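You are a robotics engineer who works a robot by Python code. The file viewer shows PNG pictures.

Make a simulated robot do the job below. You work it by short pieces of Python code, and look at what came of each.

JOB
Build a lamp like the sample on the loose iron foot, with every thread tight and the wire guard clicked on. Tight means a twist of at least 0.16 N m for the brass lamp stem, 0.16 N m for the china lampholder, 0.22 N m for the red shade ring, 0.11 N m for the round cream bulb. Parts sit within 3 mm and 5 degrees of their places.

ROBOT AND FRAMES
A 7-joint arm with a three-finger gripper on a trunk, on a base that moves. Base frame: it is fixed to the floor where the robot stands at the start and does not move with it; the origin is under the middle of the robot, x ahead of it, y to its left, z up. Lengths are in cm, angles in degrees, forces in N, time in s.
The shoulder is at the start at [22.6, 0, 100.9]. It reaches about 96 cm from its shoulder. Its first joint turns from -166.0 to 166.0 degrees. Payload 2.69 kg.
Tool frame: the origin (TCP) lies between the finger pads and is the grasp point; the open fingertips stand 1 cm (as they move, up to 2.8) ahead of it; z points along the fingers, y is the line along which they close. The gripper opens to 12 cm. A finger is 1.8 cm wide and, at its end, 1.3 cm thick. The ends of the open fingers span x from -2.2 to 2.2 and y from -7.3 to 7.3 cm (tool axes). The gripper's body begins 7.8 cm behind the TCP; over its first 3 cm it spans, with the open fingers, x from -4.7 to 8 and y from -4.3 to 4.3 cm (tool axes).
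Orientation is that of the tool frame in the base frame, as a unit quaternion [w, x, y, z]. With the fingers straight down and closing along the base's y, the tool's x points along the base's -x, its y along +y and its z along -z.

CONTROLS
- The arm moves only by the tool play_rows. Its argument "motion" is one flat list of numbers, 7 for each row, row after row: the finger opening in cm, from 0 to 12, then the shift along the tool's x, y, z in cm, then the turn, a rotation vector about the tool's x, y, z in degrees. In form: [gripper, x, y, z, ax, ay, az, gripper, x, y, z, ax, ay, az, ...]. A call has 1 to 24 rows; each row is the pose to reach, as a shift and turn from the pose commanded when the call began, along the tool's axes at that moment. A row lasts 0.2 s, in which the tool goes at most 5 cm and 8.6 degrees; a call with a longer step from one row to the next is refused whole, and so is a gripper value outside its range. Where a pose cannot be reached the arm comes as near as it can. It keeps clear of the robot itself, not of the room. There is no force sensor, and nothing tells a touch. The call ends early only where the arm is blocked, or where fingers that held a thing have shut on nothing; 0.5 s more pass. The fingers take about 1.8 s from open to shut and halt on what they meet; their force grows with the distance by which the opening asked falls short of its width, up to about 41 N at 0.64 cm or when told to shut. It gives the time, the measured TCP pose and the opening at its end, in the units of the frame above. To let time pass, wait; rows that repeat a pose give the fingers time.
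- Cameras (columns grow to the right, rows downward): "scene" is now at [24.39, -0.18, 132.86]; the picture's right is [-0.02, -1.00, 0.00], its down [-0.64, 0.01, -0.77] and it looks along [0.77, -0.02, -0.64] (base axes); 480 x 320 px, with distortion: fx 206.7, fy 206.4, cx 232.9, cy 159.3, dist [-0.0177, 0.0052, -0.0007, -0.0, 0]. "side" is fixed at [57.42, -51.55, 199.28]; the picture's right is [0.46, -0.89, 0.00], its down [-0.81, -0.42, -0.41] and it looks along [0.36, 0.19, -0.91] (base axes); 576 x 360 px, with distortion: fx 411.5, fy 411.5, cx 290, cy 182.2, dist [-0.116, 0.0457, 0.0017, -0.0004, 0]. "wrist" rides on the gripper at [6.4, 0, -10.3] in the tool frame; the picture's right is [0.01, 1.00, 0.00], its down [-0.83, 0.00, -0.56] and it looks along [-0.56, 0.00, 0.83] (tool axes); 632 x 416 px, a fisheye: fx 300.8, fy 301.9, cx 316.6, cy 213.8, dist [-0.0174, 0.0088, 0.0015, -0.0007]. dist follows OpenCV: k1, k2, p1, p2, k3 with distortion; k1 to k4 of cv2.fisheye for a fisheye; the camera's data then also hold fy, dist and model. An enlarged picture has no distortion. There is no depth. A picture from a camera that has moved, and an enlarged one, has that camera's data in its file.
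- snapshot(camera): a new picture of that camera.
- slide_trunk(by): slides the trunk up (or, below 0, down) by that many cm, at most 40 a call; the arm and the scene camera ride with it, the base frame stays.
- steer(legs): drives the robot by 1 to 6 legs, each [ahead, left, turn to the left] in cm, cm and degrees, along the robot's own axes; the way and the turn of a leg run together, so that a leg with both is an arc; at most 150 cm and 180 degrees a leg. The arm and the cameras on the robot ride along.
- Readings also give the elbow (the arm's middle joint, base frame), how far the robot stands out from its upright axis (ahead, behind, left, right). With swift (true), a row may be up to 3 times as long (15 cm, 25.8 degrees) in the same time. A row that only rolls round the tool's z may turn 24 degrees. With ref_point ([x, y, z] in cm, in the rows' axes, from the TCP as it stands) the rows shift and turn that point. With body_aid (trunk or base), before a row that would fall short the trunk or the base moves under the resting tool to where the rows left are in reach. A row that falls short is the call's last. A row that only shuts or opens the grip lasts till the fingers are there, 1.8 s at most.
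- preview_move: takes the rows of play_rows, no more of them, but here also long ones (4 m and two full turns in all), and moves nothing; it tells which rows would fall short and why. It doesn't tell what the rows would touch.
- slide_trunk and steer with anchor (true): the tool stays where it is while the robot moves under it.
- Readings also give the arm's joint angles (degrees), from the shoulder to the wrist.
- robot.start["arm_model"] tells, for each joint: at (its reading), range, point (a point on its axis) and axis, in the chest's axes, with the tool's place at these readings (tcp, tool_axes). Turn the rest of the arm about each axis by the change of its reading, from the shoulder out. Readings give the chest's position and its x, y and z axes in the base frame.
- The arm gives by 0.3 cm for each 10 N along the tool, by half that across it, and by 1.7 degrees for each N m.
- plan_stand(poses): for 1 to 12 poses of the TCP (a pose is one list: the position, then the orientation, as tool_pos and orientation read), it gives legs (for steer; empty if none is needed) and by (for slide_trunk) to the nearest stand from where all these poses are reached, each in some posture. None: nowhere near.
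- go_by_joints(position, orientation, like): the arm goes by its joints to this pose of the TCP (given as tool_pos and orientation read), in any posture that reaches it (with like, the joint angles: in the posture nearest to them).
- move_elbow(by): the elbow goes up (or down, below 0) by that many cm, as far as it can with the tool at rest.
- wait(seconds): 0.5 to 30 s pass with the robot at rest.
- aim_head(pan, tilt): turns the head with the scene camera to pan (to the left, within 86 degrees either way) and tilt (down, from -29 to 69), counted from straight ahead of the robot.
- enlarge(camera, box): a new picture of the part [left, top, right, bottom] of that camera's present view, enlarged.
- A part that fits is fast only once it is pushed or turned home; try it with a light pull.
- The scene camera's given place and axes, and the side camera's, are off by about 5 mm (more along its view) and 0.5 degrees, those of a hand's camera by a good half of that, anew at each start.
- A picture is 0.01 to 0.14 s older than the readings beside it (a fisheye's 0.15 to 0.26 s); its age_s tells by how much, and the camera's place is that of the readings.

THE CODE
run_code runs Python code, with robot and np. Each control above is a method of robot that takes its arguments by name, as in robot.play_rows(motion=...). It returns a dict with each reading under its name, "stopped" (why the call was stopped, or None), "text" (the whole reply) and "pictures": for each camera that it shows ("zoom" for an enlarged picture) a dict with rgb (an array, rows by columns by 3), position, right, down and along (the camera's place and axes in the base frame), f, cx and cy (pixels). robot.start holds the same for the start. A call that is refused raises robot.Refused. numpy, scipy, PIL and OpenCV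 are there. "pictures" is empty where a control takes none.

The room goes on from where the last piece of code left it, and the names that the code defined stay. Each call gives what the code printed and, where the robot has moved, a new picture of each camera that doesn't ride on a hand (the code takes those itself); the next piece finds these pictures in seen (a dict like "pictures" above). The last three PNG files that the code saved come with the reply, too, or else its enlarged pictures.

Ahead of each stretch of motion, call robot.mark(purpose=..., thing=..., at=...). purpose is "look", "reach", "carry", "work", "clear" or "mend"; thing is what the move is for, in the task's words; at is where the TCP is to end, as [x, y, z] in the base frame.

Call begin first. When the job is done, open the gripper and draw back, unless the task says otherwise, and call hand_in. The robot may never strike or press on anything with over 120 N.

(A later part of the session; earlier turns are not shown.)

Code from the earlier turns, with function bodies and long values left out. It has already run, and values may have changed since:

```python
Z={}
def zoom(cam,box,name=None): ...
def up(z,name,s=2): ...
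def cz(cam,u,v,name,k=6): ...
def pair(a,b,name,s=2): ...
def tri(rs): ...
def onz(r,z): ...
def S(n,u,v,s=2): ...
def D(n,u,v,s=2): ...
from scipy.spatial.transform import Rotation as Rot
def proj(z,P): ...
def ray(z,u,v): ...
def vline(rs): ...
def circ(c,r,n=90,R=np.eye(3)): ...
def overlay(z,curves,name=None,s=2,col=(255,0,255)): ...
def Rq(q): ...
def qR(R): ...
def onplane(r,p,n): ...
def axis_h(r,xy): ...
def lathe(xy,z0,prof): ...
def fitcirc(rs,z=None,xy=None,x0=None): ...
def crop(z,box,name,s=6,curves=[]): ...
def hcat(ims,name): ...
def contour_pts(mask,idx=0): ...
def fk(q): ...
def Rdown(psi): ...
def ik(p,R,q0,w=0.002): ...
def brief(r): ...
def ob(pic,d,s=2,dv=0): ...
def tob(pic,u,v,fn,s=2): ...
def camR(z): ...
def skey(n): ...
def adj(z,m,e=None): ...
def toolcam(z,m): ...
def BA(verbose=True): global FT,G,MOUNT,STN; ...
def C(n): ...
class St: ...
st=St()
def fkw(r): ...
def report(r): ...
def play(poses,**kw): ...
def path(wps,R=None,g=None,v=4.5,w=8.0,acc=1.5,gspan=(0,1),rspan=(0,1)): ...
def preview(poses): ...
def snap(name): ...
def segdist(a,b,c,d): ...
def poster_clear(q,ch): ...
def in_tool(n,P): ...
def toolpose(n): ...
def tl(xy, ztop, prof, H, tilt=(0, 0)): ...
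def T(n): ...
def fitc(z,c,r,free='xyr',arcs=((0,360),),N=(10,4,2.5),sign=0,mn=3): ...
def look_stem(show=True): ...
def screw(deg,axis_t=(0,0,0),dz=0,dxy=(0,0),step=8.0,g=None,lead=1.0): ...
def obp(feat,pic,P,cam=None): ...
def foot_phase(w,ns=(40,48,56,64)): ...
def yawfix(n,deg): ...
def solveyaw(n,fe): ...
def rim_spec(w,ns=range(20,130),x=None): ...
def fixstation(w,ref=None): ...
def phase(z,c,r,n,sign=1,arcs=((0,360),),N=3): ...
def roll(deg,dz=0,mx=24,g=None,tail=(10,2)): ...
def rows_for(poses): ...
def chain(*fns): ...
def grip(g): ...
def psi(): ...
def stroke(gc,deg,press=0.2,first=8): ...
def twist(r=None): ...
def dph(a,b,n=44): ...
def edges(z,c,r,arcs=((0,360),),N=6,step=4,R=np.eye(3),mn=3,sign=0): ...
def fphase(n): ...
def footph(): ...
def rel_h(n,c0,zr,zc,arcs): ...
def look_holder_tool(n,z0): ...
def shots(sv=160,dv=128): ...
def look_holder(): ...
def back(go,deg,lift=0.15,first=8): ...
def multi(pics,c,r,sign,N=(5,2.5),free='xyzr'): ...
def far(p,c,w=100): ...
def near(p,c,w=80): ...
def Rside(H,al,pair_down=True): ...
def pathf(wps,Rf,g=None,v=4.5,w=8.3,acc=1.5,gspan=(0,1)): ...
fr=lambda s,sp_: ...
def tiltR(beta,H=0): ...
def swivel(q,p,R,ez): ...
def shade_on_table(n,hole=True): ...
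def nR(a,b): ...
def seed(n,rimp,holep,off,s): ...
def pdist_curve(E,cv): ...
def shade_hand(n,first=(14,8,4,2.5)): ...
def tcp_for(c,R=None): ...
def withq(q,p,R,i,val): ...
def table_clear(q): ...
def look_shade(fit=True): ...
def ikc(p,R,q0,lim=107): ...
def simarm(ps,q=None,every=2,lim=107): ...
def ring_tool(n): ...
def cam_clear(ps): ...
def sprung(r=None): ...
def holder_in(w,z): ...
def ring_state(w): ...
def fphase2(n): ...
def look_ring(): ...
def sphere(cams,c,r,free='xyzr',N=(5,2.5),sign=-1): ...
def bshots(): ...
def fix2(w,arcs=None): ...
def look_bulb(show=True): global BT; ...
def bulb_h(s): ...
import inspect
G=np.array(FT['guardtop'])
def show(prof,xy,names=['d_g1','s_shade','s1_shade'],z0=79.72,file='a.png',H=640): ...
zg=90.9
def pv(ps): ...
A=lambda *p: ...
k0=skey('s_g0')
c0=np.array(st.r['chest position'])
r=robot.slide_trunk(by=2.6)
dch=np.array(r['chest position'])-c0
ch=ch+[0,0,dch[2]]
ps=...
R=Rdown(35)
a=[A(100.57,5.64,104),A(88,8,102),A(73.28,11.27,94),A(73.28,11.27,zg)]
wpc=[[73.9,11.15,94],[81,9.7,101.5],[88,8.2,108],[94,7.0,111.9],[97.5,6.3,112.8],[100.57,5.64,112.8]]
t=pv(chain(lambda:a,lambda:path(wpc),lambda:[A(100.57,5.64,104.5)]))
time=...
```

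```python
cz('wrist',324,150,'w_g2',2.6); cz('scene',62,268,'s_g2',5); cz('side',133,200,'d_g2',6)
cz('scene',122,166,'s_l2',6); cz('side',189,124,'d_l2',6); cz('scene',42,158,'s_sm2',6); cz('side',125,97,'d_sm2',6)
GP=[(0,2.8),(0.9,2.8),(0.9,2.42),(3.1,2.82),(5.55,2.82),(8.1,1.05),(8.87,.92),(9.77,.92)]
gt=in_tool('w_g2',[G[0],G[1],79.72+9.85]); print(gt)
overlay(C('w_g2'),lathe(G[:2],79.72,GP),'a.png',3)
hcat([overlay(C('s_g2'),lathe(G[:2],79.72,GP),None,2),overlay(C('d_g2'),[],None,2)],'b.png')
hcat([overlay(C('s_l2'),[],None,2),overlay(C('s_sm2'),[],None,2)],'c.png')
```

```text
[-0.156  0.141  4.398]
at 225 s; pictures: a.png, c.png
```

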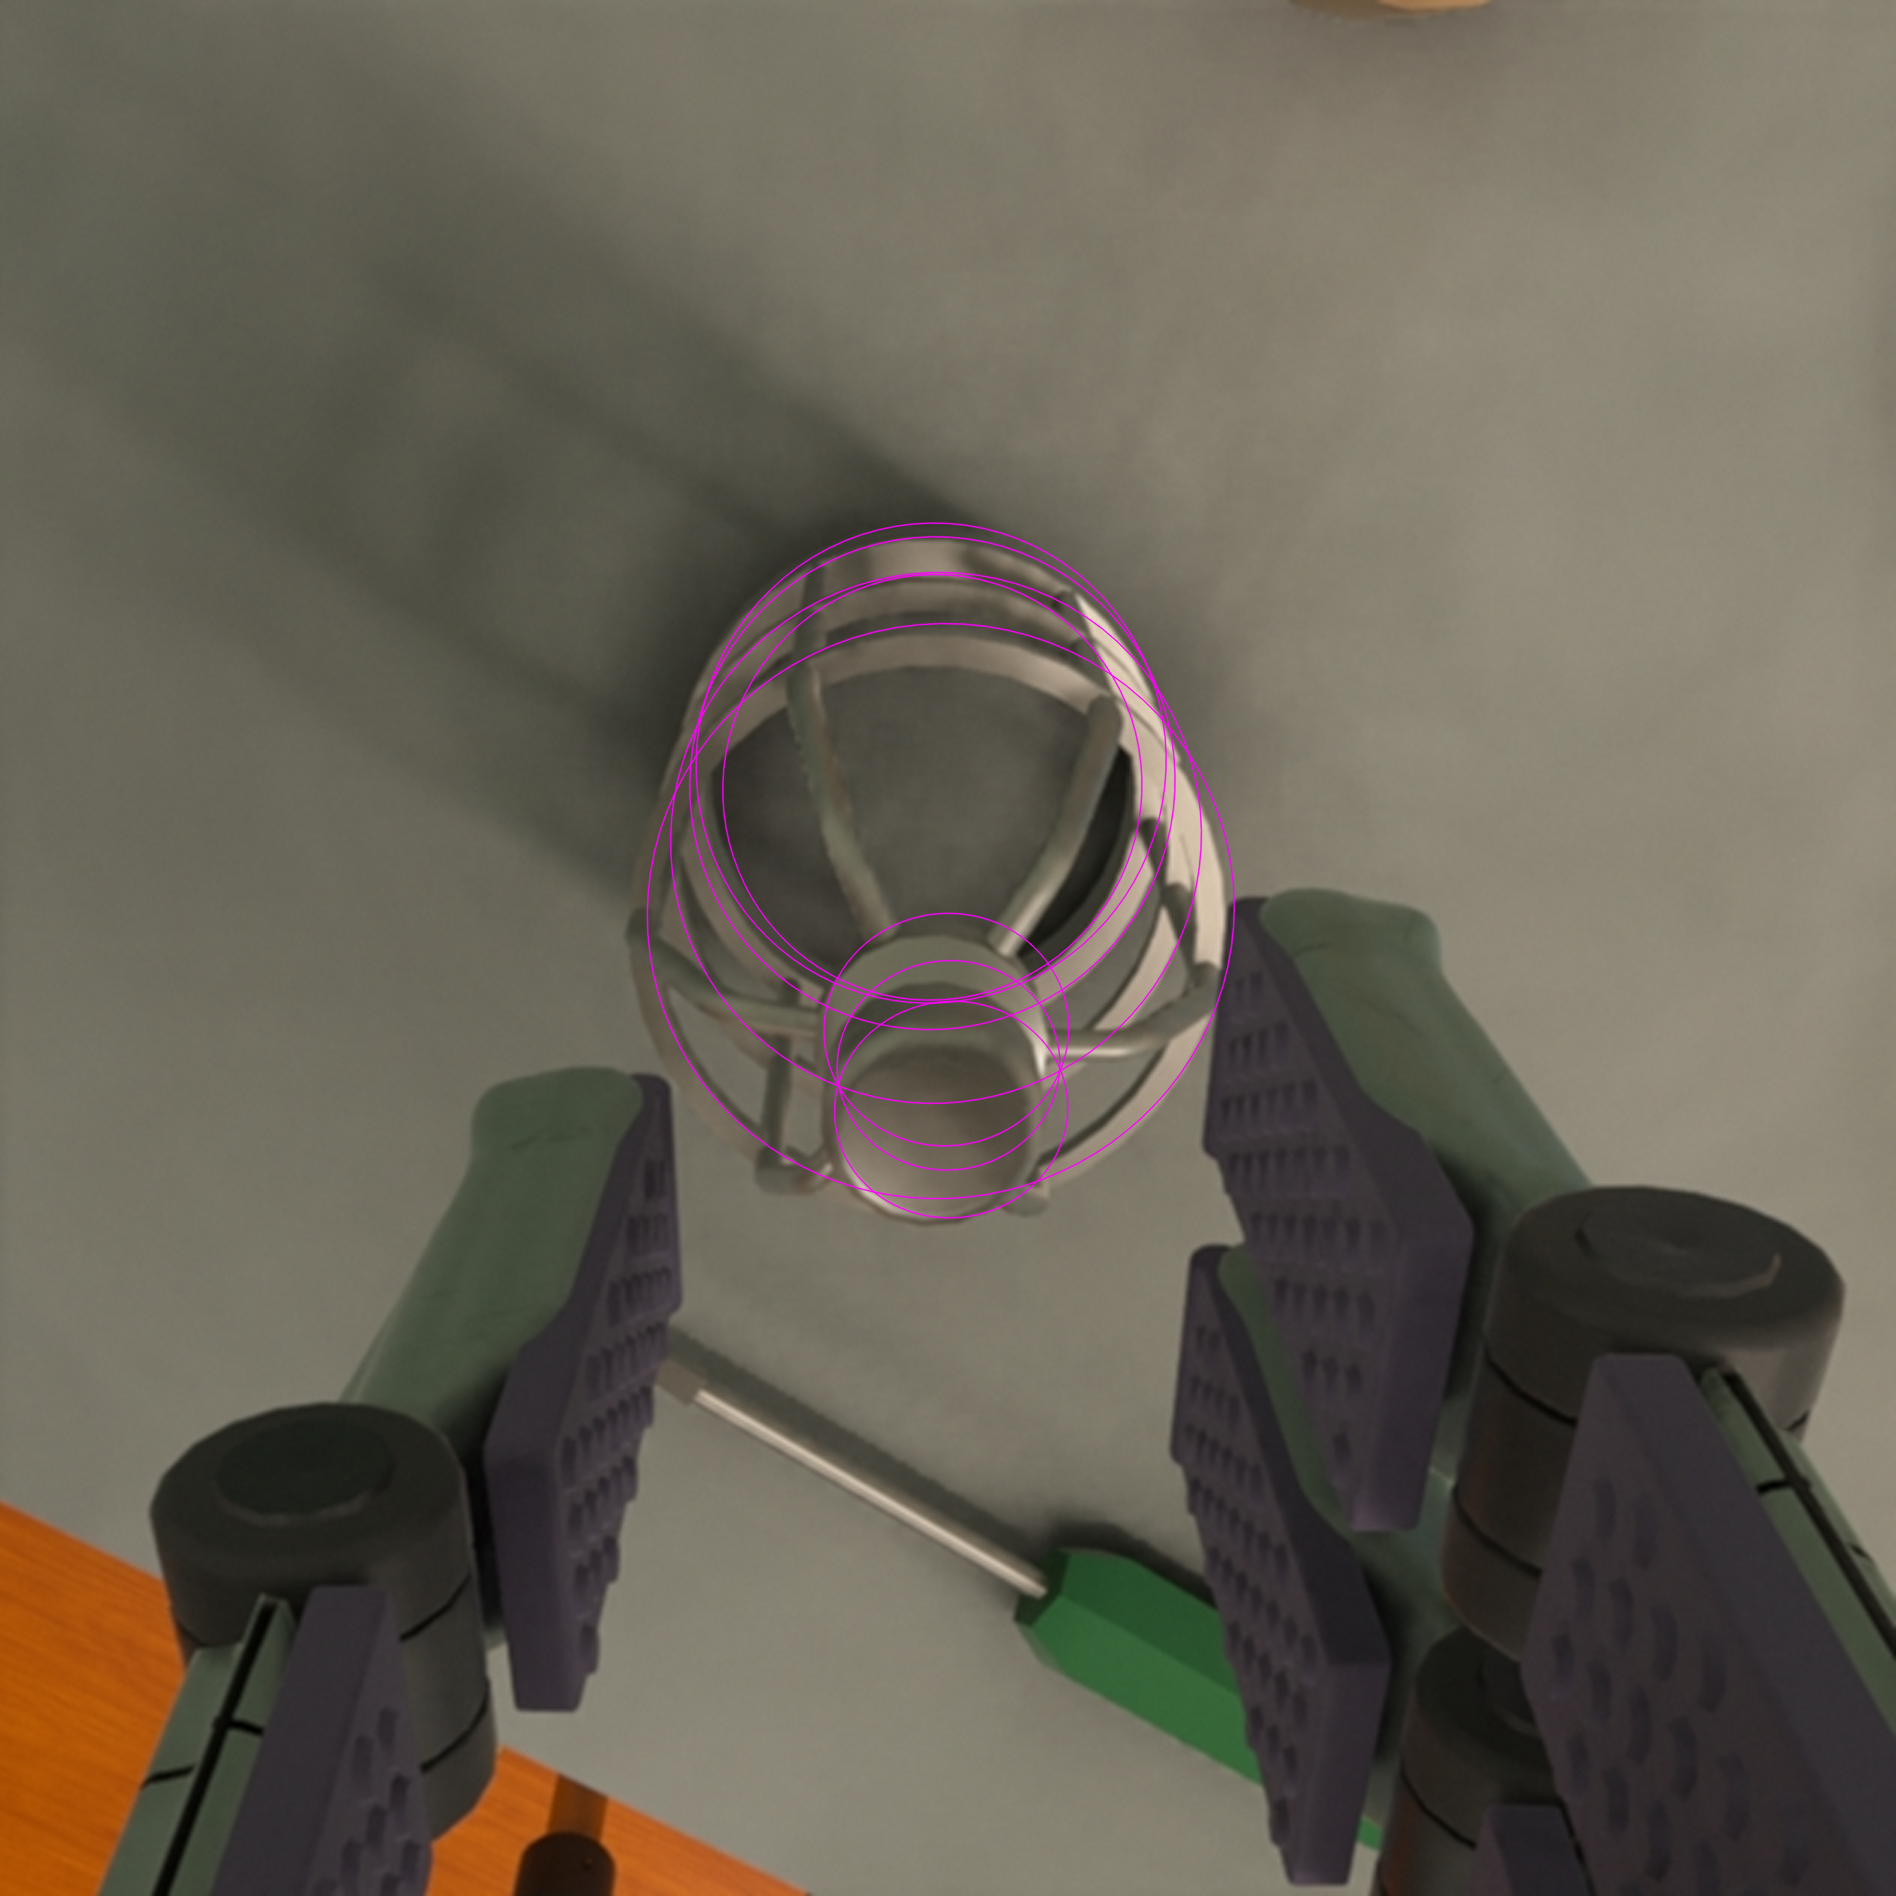

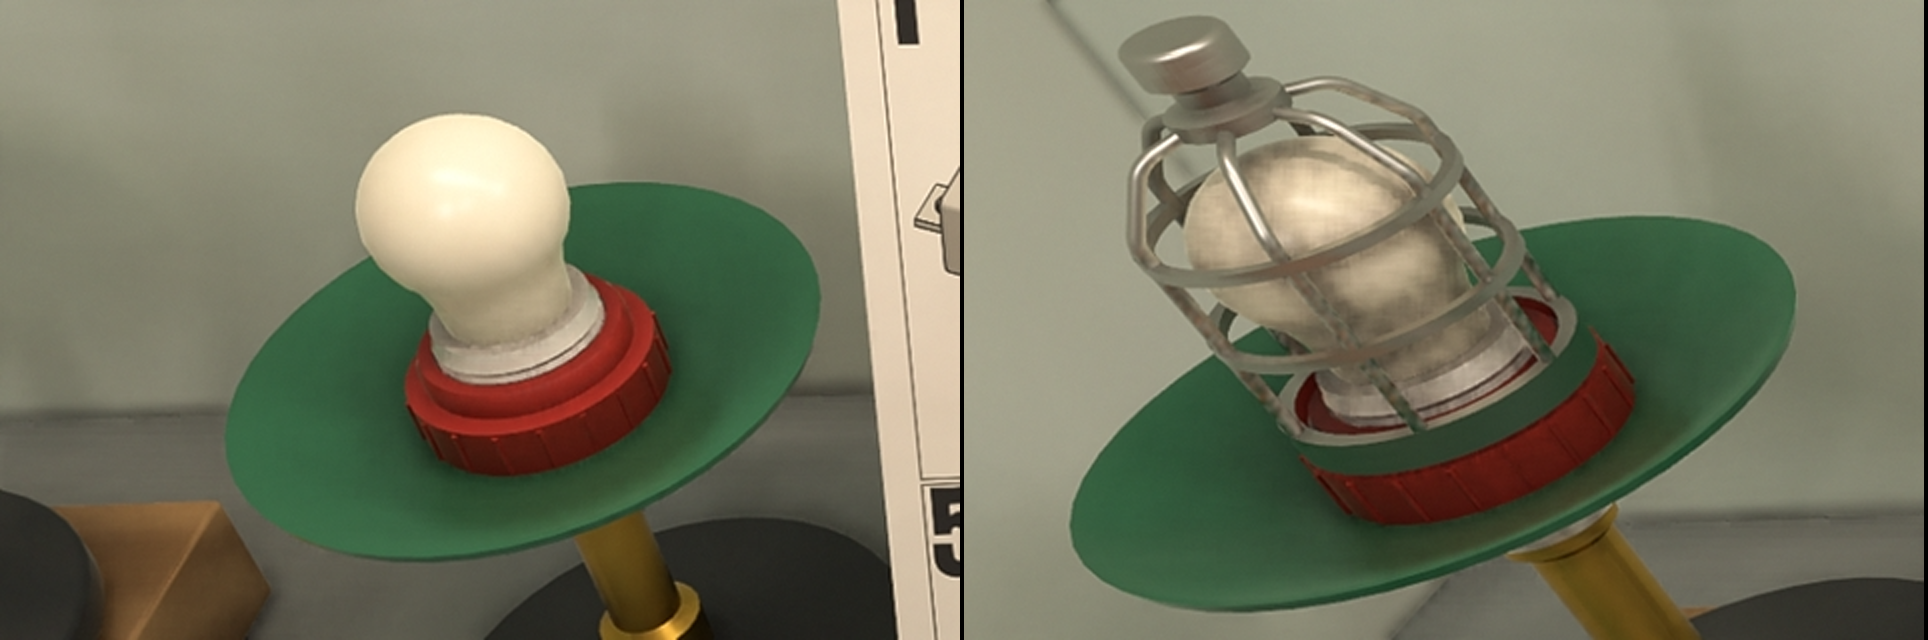

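```python
GP=[(0,2.8),(0.9,2.8),(0.9,2.42),(3.1,2.82),(5.55,2.82),(8.1,1.0),(8.87,.9),(9.77,.9)]
p,Rt=toolpose('w_g2'); print(p,np.degrees(Rot.from_matrix(st.R.T@Rt).as_rotvec()))
G2=np.array([G[0],G[1],79.72+9.85])+Rt@[-0.10,-0.11,0]; print(G2,in_tool('w_g2',G2))
def tips(p,R,g,zt=2.62):
    return [p+np.array([[x0,y,zt-1.5],[x0,y,zt],[x1,y,zt],[x1,y,zt-1.5]])@R.T for x0,x1,y in [(-.9,.9,-g/2),(.4,2.2,g/2),(-2.2,-.4,g/2)]]
cv=lathe(G2[:2],79.72,GP)+tips(p,Rt,3.71)
hcat([crop(C('w_g2'),(180,160,450,500),None,3,cv),crop(C('s_g2'),(40,20,400,320),None,3,cv)],'a.png')
```

```text
[73.313 11.459 93.971] [-0.021  0.18   0.052]
[73.133 11.294 89.57 ] [-0.256  0.031  4.398]
at 225 s; pictures: a.png
```

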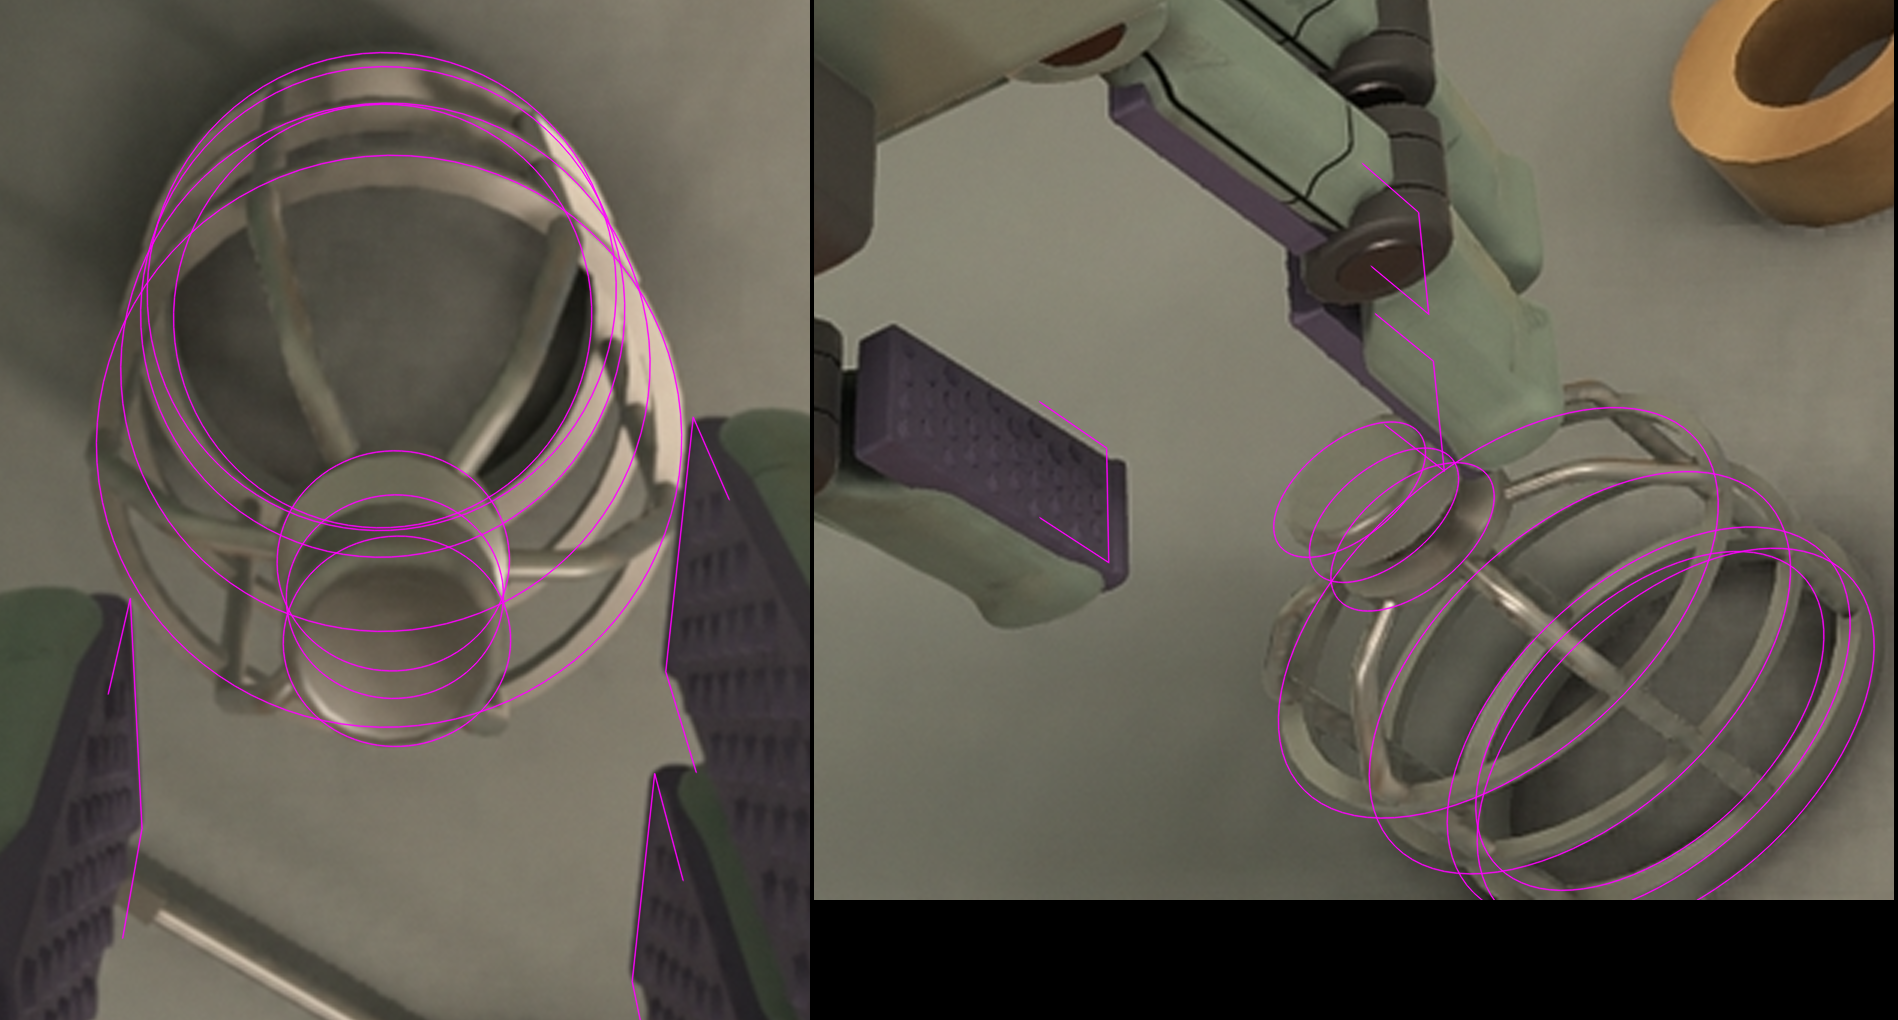

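```python
robot.mark(purpose='reach',thing='wire guard',at=[73.13,11.23,90.85])
play(path([[73.14,11.24,92.4],[73.13,11.23,90.85]],g=2.8,v=1.5,acc=.7))
time.sleep(.3)
cz('wrist',324,170,'w_g3',2.6); cz('scene',62,268,'s_g3',5)
p,Rt=toolpose('w_g3'); print(p,in_tool('w_g3',G2))
cv=lathe(G2[:2],79.72,GP)+tips(p,Rt,st.r['opening'])
hcat([crop(C('w_g3'),(170,140,460,520),None,3,cv),crop(C('s_g3'),(60,40,380,320),None,3,[])],'a.png')
```

```text
t 226.2 cmd [73.13 11.23 90.85] psi 35.0 err [ 0.05 -0.03 -0.07] [ 0.15   0.287 -0.022] fk [ 0.003 -0.177 -0.17 ] [0.005 0.272 0.006] open 2.93 
   J [-119.6, 91.8, 74.0, 119.2, -99.4, -102.8, 144.1] elb [38.36, 8.11, 105.74] chest [42.86, -24.85, 103.44] 
[73.127 11.211 90.856] [ 0.047 -0.061  1.285]
at 226 s; pictures: scene, side, a.png
```

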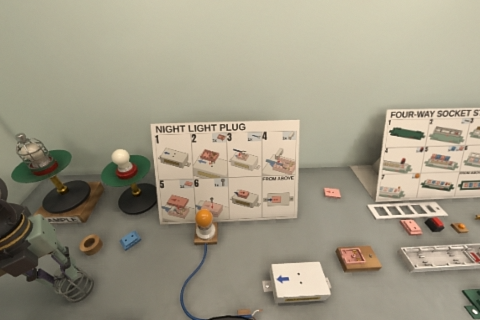

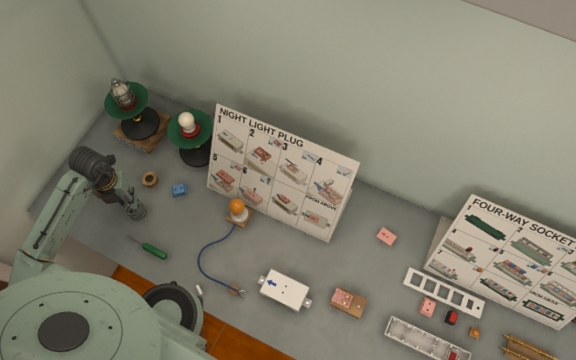

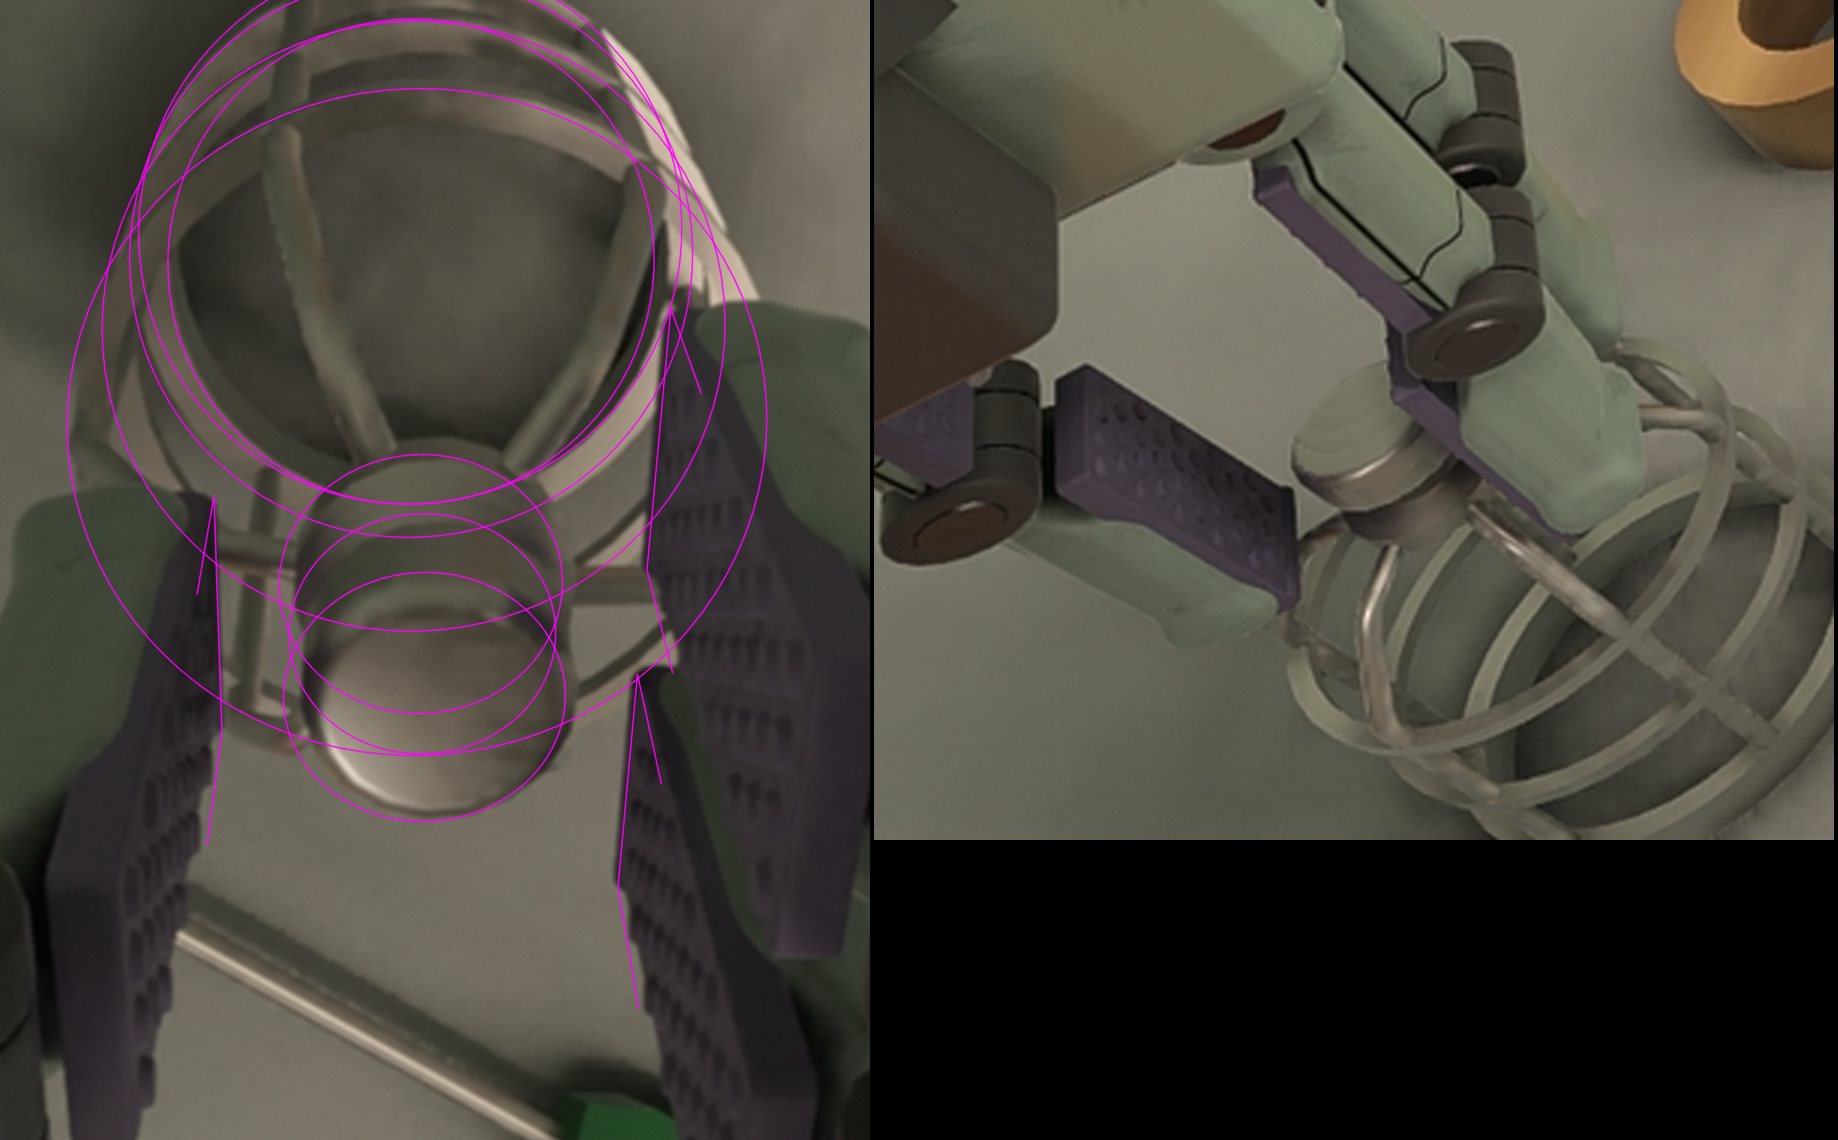

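```python
p1=st.p+st.R@[0.06,0,0]
play([(2.2,p1,st.R),(0.9,p1,st.R)])
time.sleep(.3)
cz('wrist',324,160,'w_g4',2.6); cz('scene',66,272,'s_g4',5)
cv=tl([0,0],1.285,GP,9.85)
hcat([crop(T('w_g4'),(170,130,460,520),None,3,cv),crop(C('s_g4'),(60,20,400,320),None,3,[])],'a.png')
```

```text
t 227.6 cmd [73.179 11.264 90.85 ] psi 35.0 err [0.061 0.046 0.13 ] [ 0.15   0.287 -0.022] fk [ 0.005 -0.077  0.127] [0.071 0.293 0.094] open 1.64 
   J [-119.9, 94.2, 74.9, 118.8, -100.9, -100.9, 144.6] elb [37.64, 8.08, 106.88] chest [42.79, -24.8, 103.37]
at 228 s; pictures: scene, side, a.png
```

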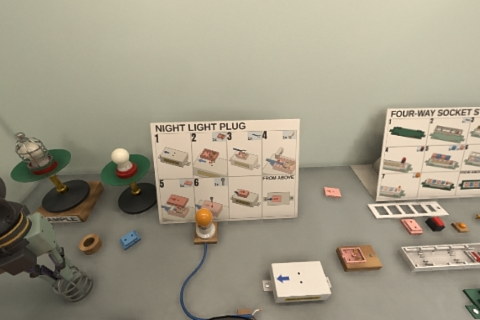

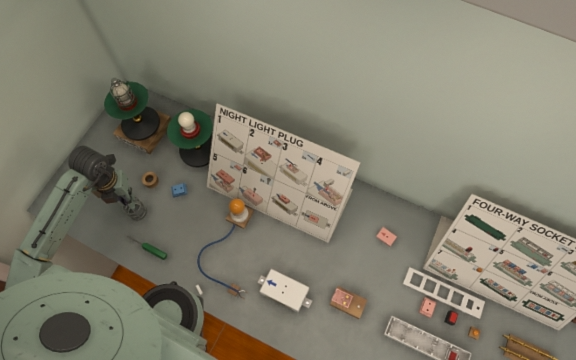

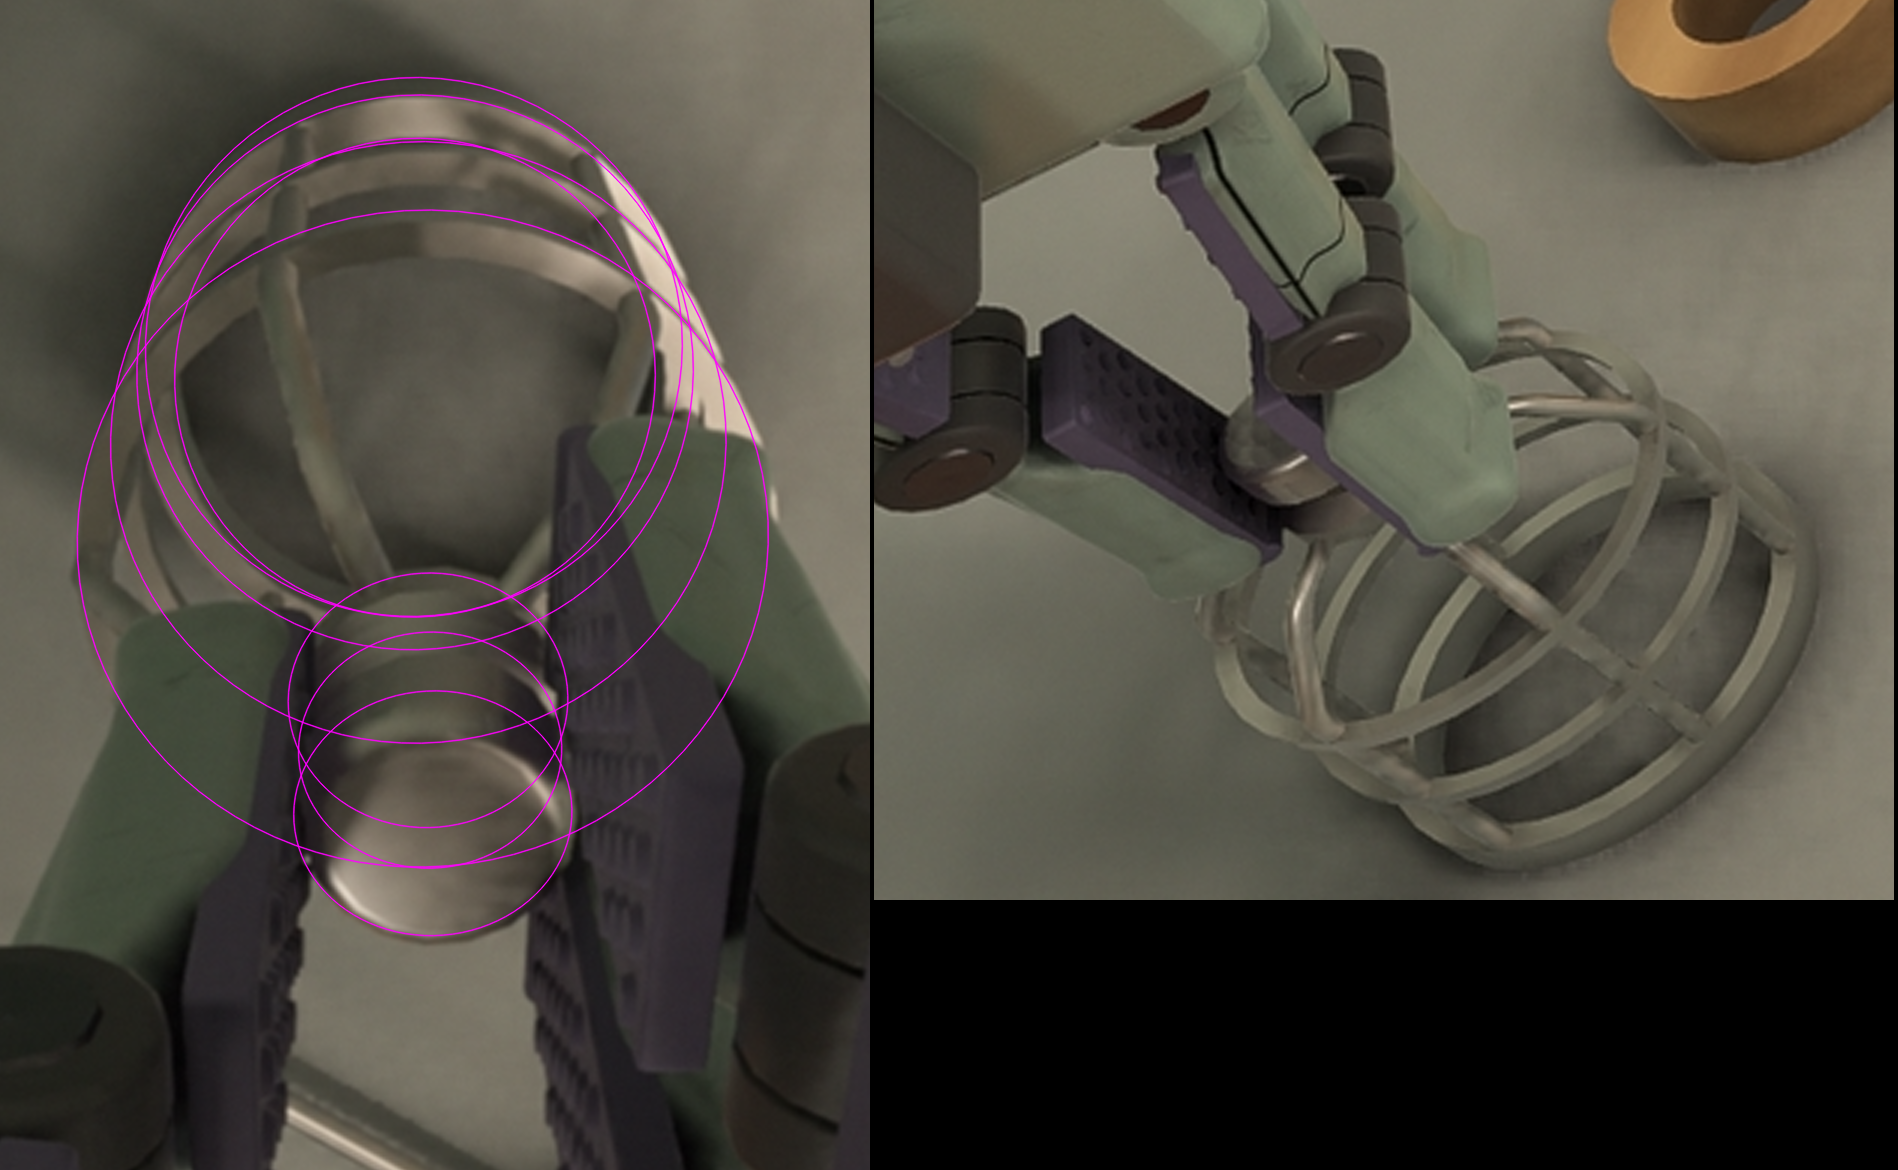

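```python
wpc=[[73.7,11.15,94],[81,9.7,101.7],[88,8.2,108.2],[94,7.0,112.0],[97.5,6.3,112.9],[100.57,5.64,112.8]]
ps=path(wpc,v=4.2,acc=1.0); t=pv(ps); print(len(ps),t)
if t.startswith('every'):
    robot.mark(purpose='carry',thing='wire guard',at=[100.57,5.64,105.0])
    play(ps); time.sleep(.3)
    cz('wrist',322,140,'w_g5',2.6); cz('scene',113,148,'s_g5',5); cz('side',183,112,'d_g5',6)
    p,Rt=toolpose('w_g5'); print(p,fix2('w_g5'))
    hcat([overlay(T('w_g5'),tl([0,0],1.3,GP,9.85)[:5],None,2)],'a.png')
    hcat([overlay(C(n),[],None,2) for n in ('s_g5','d_g5')],'b.png')
```

```text
13 every row is in reach
t 230.6 cmd [100.57   5.64 112.8 ] psi 35.0 err [0.22 0.23 0.04] [ 0.     0.    -0.022] fk [0.139 0.112 0.076] [ 0.087  0.125 -0.   ] open 1.64 
   J [-67.1, 116.4, 75.0, 61.3, -107.7, -114.6, 143.4] elb [68.47, 3.26, 120.11] chest [42.81, -24.73, 103.6] 
[100.719   5.912 112.84 ] [100.644   5.658  95.504]
at 231 s; pictures: scene, side, a.png
```

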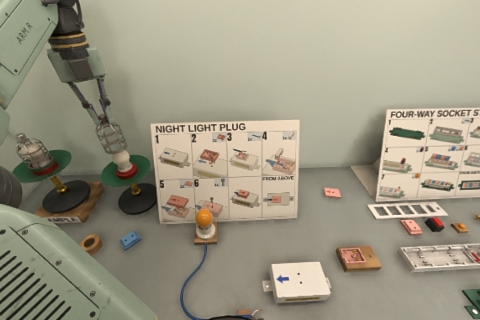

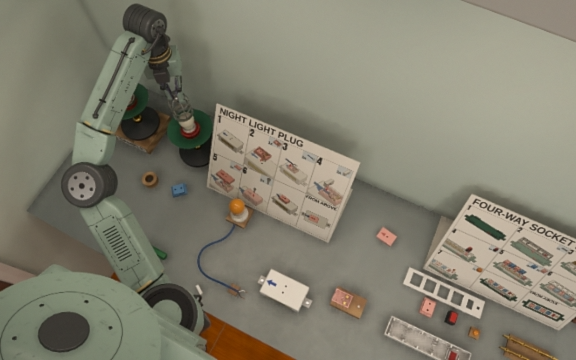

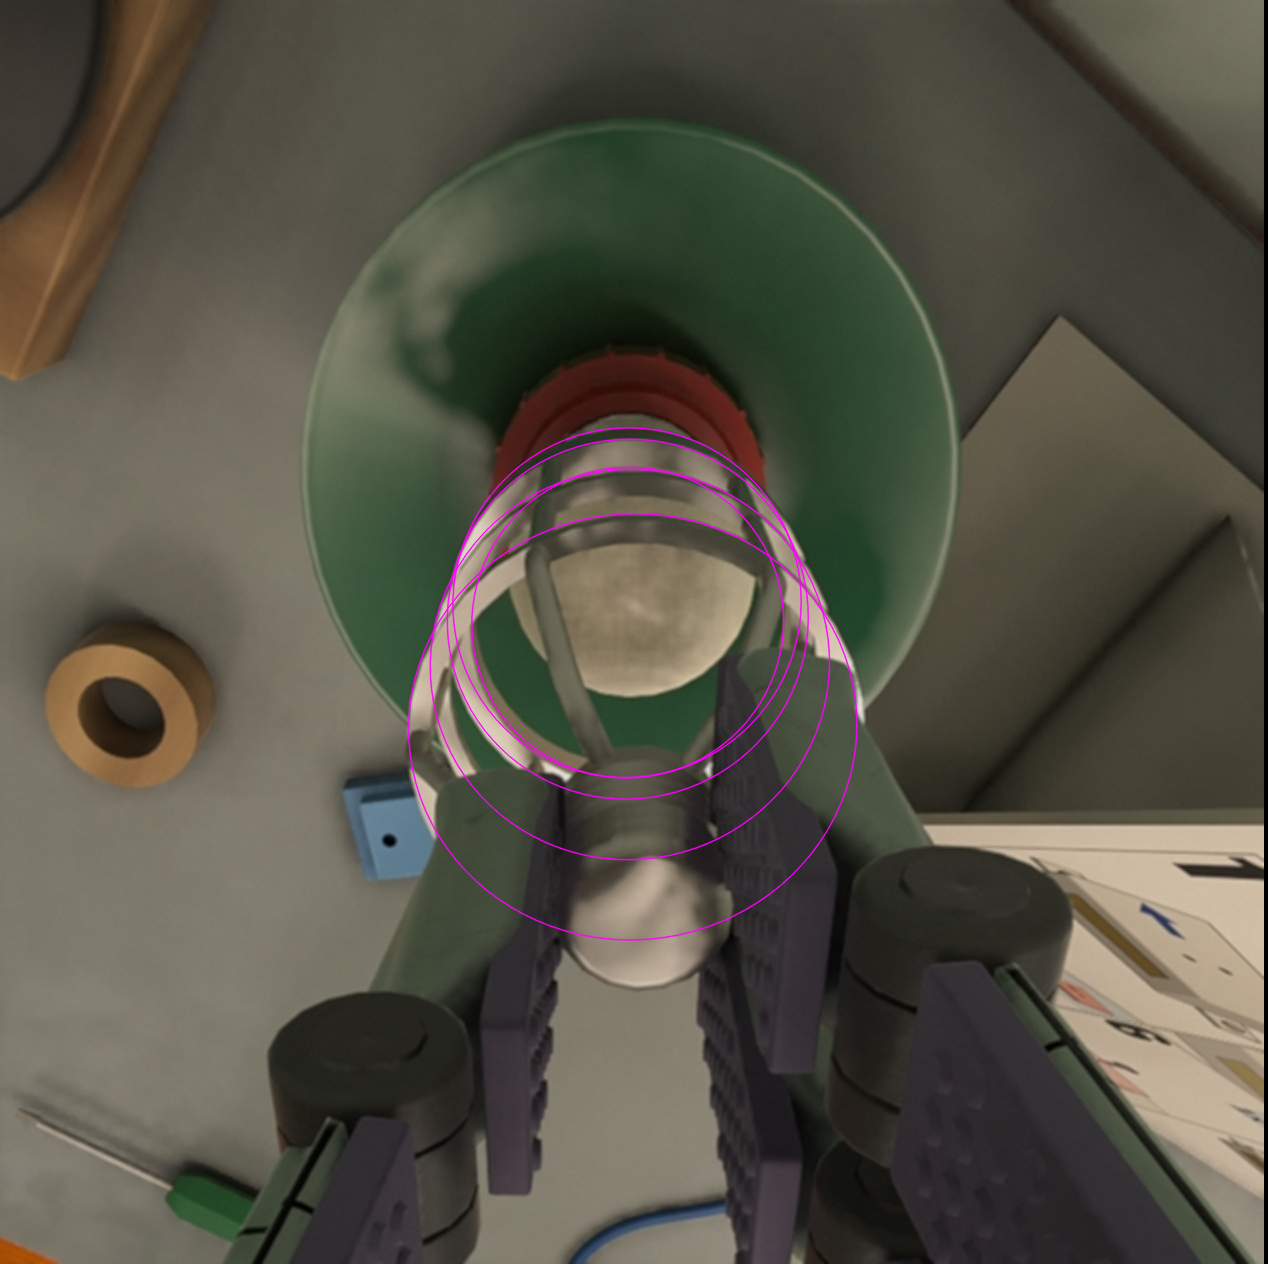

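```python
print('lamp in tool',in_tool('w_g5',fix2('w_g5')))
AX=np.array([100.61,5.655])
def lampc(xy=AX): return lathe(xy,0,[(93.74,2.9),(94.5,2.35),(93.82,6.907)])
zb=112.84-11.15
hcat([crop(C('s_g5'),(130,20,380,300),None,4,lathe(AX,zb,GP[:2])+lampc()),crop(C('d_g5'),(170,20,400,330),None,4,lathe(AX,zb,GP[:2])+lampc())],'a.png')
crop(T('w_g5'),(190,160,450,420),'b.png',4,tl([0.0,0.03],1.3,GP,9.85)[1:3]+tl([0.0,0.03],1.3,[(0,2.42)],9.85))
```

```text
lamp in tool [-0.184  0.176 17.332]
at 231 s; pictures: a.png, b.png
```

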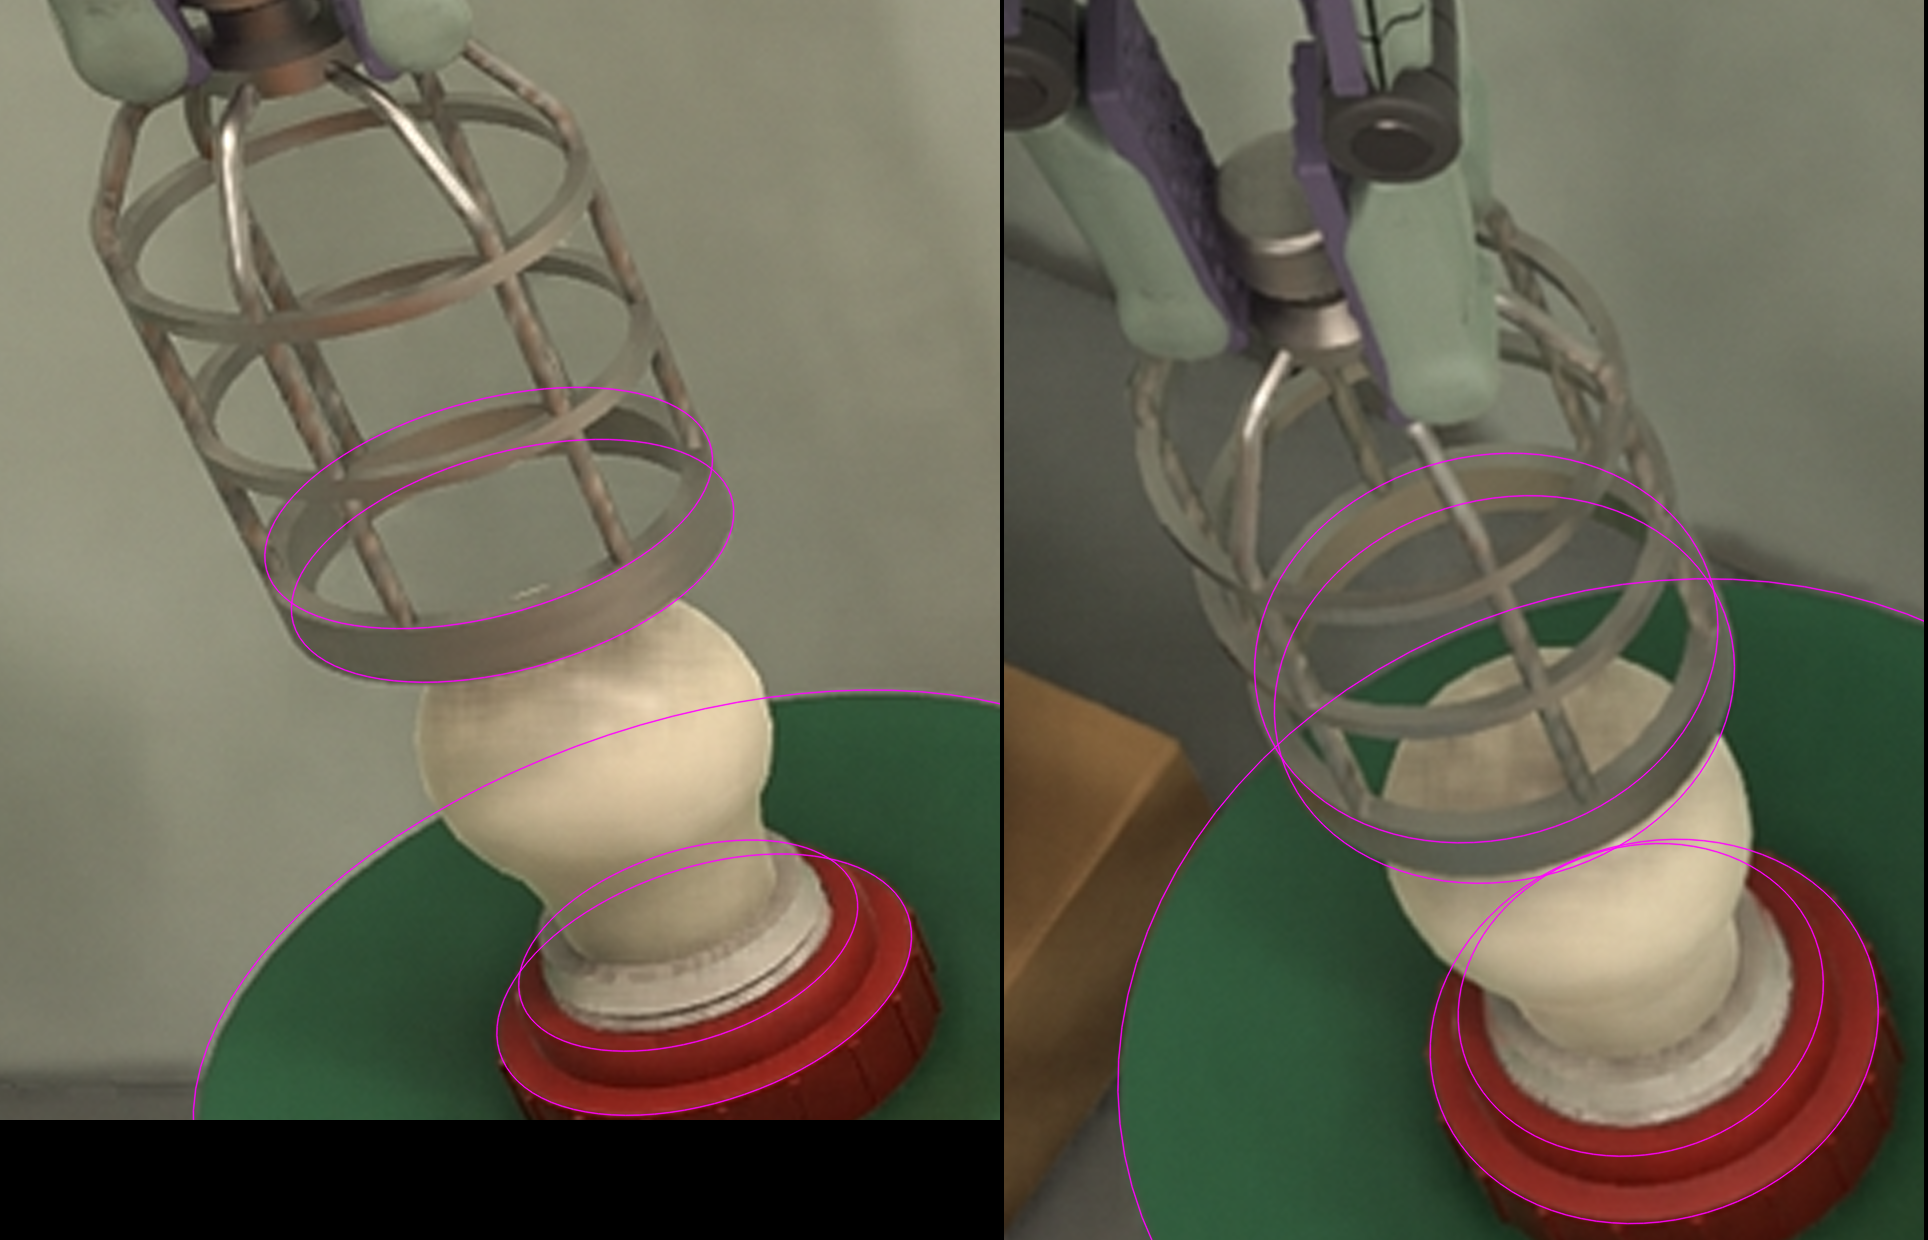

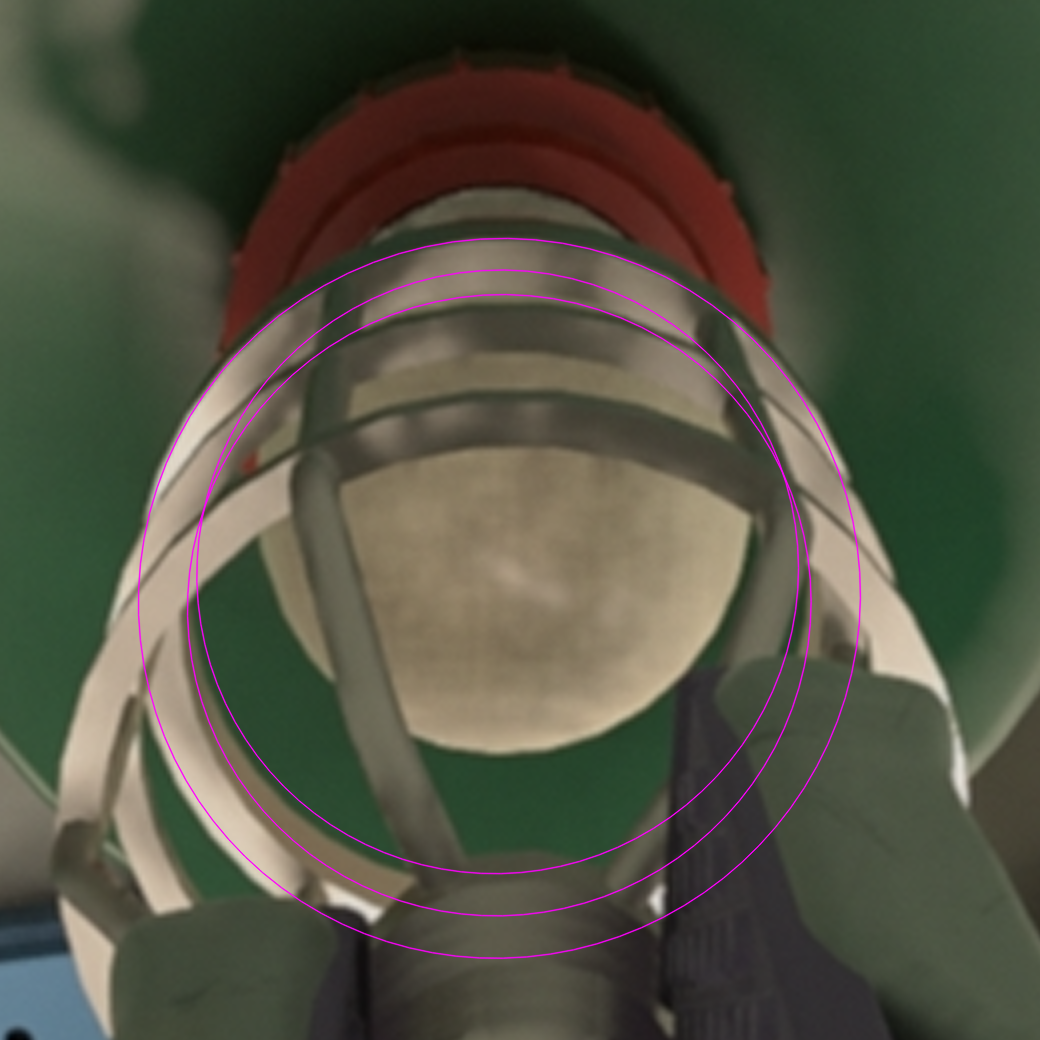

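```python
play(path([[100.55,5.58,111.0],[100.56,5.60,106.1]],v=1.3,acc=.6)); time.sleep(.3)
def gshots(k):
    w,s,d='w_h%d'%k,'s_h%d'%k,'d_h%d'%k
    cz('wrist',322,140,w,2.6); cz('scene',118,158,s,6); cz('side',186,118,d,6); return w,s,d
w,s,d=gshots(1); p,Rt=toolpose(w); L=fix2(w); print(p,L,'lamp in tool',in_tool(w,L),'sprung',sprung())
zb=p[2]-11.15
hcat([crop(C(s),(130,20,400,320),None,3,lathe(AX,zb,GP[:2])+lampc()[:1]),crop(C(d),(170,20,420,340),None,3,lathe(AX,zb,GP[:2])+lampc()[:1])],'a.png')
crop(T(w),(190,160,450,420),'b.png',3,tl([0.0,0.03],1.3,GP,9.85)[1:3])
```

```text
Traceback (most recent call last):
  File "code15", line 20, in play
    LOG.append({**{k:v for k,v in r.items() if k!='pictures'},'cp':st.p.copy(),'cR':st.R.copy()}); report(r)
                                                                                                   ~~~~~~^^^
  File "code15", line 14, in report
    p,R=fkw(r); ej=p+np.array(r['chest position'])-st.p; erj=np.degrees(Rot.from_matrix(st.R.T@R).as_rotvec())
        ~~~^^^
  File "code15", line 11, in fkw
    p,R,P=fk(np.array(r['joint angles'])); return p,R
          ~~^^^^^^^^^^^^^^^^^^^^^^^^^^^^^
  File "code10", line 8, in fk
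    Ri=Rot.from_rotvec(AX[i]*np.radians(q[i]-Q0[i])).as_matrix()
       ~~~~~~~~~~~~~~~^^^^^^^^^^^^^^^^^^^^^^^^^^^^^^
ValueError: Expected `rot_vec` to have shape (3,) or (N, 3), got ()
at 232 s; pictures: scene, side
```

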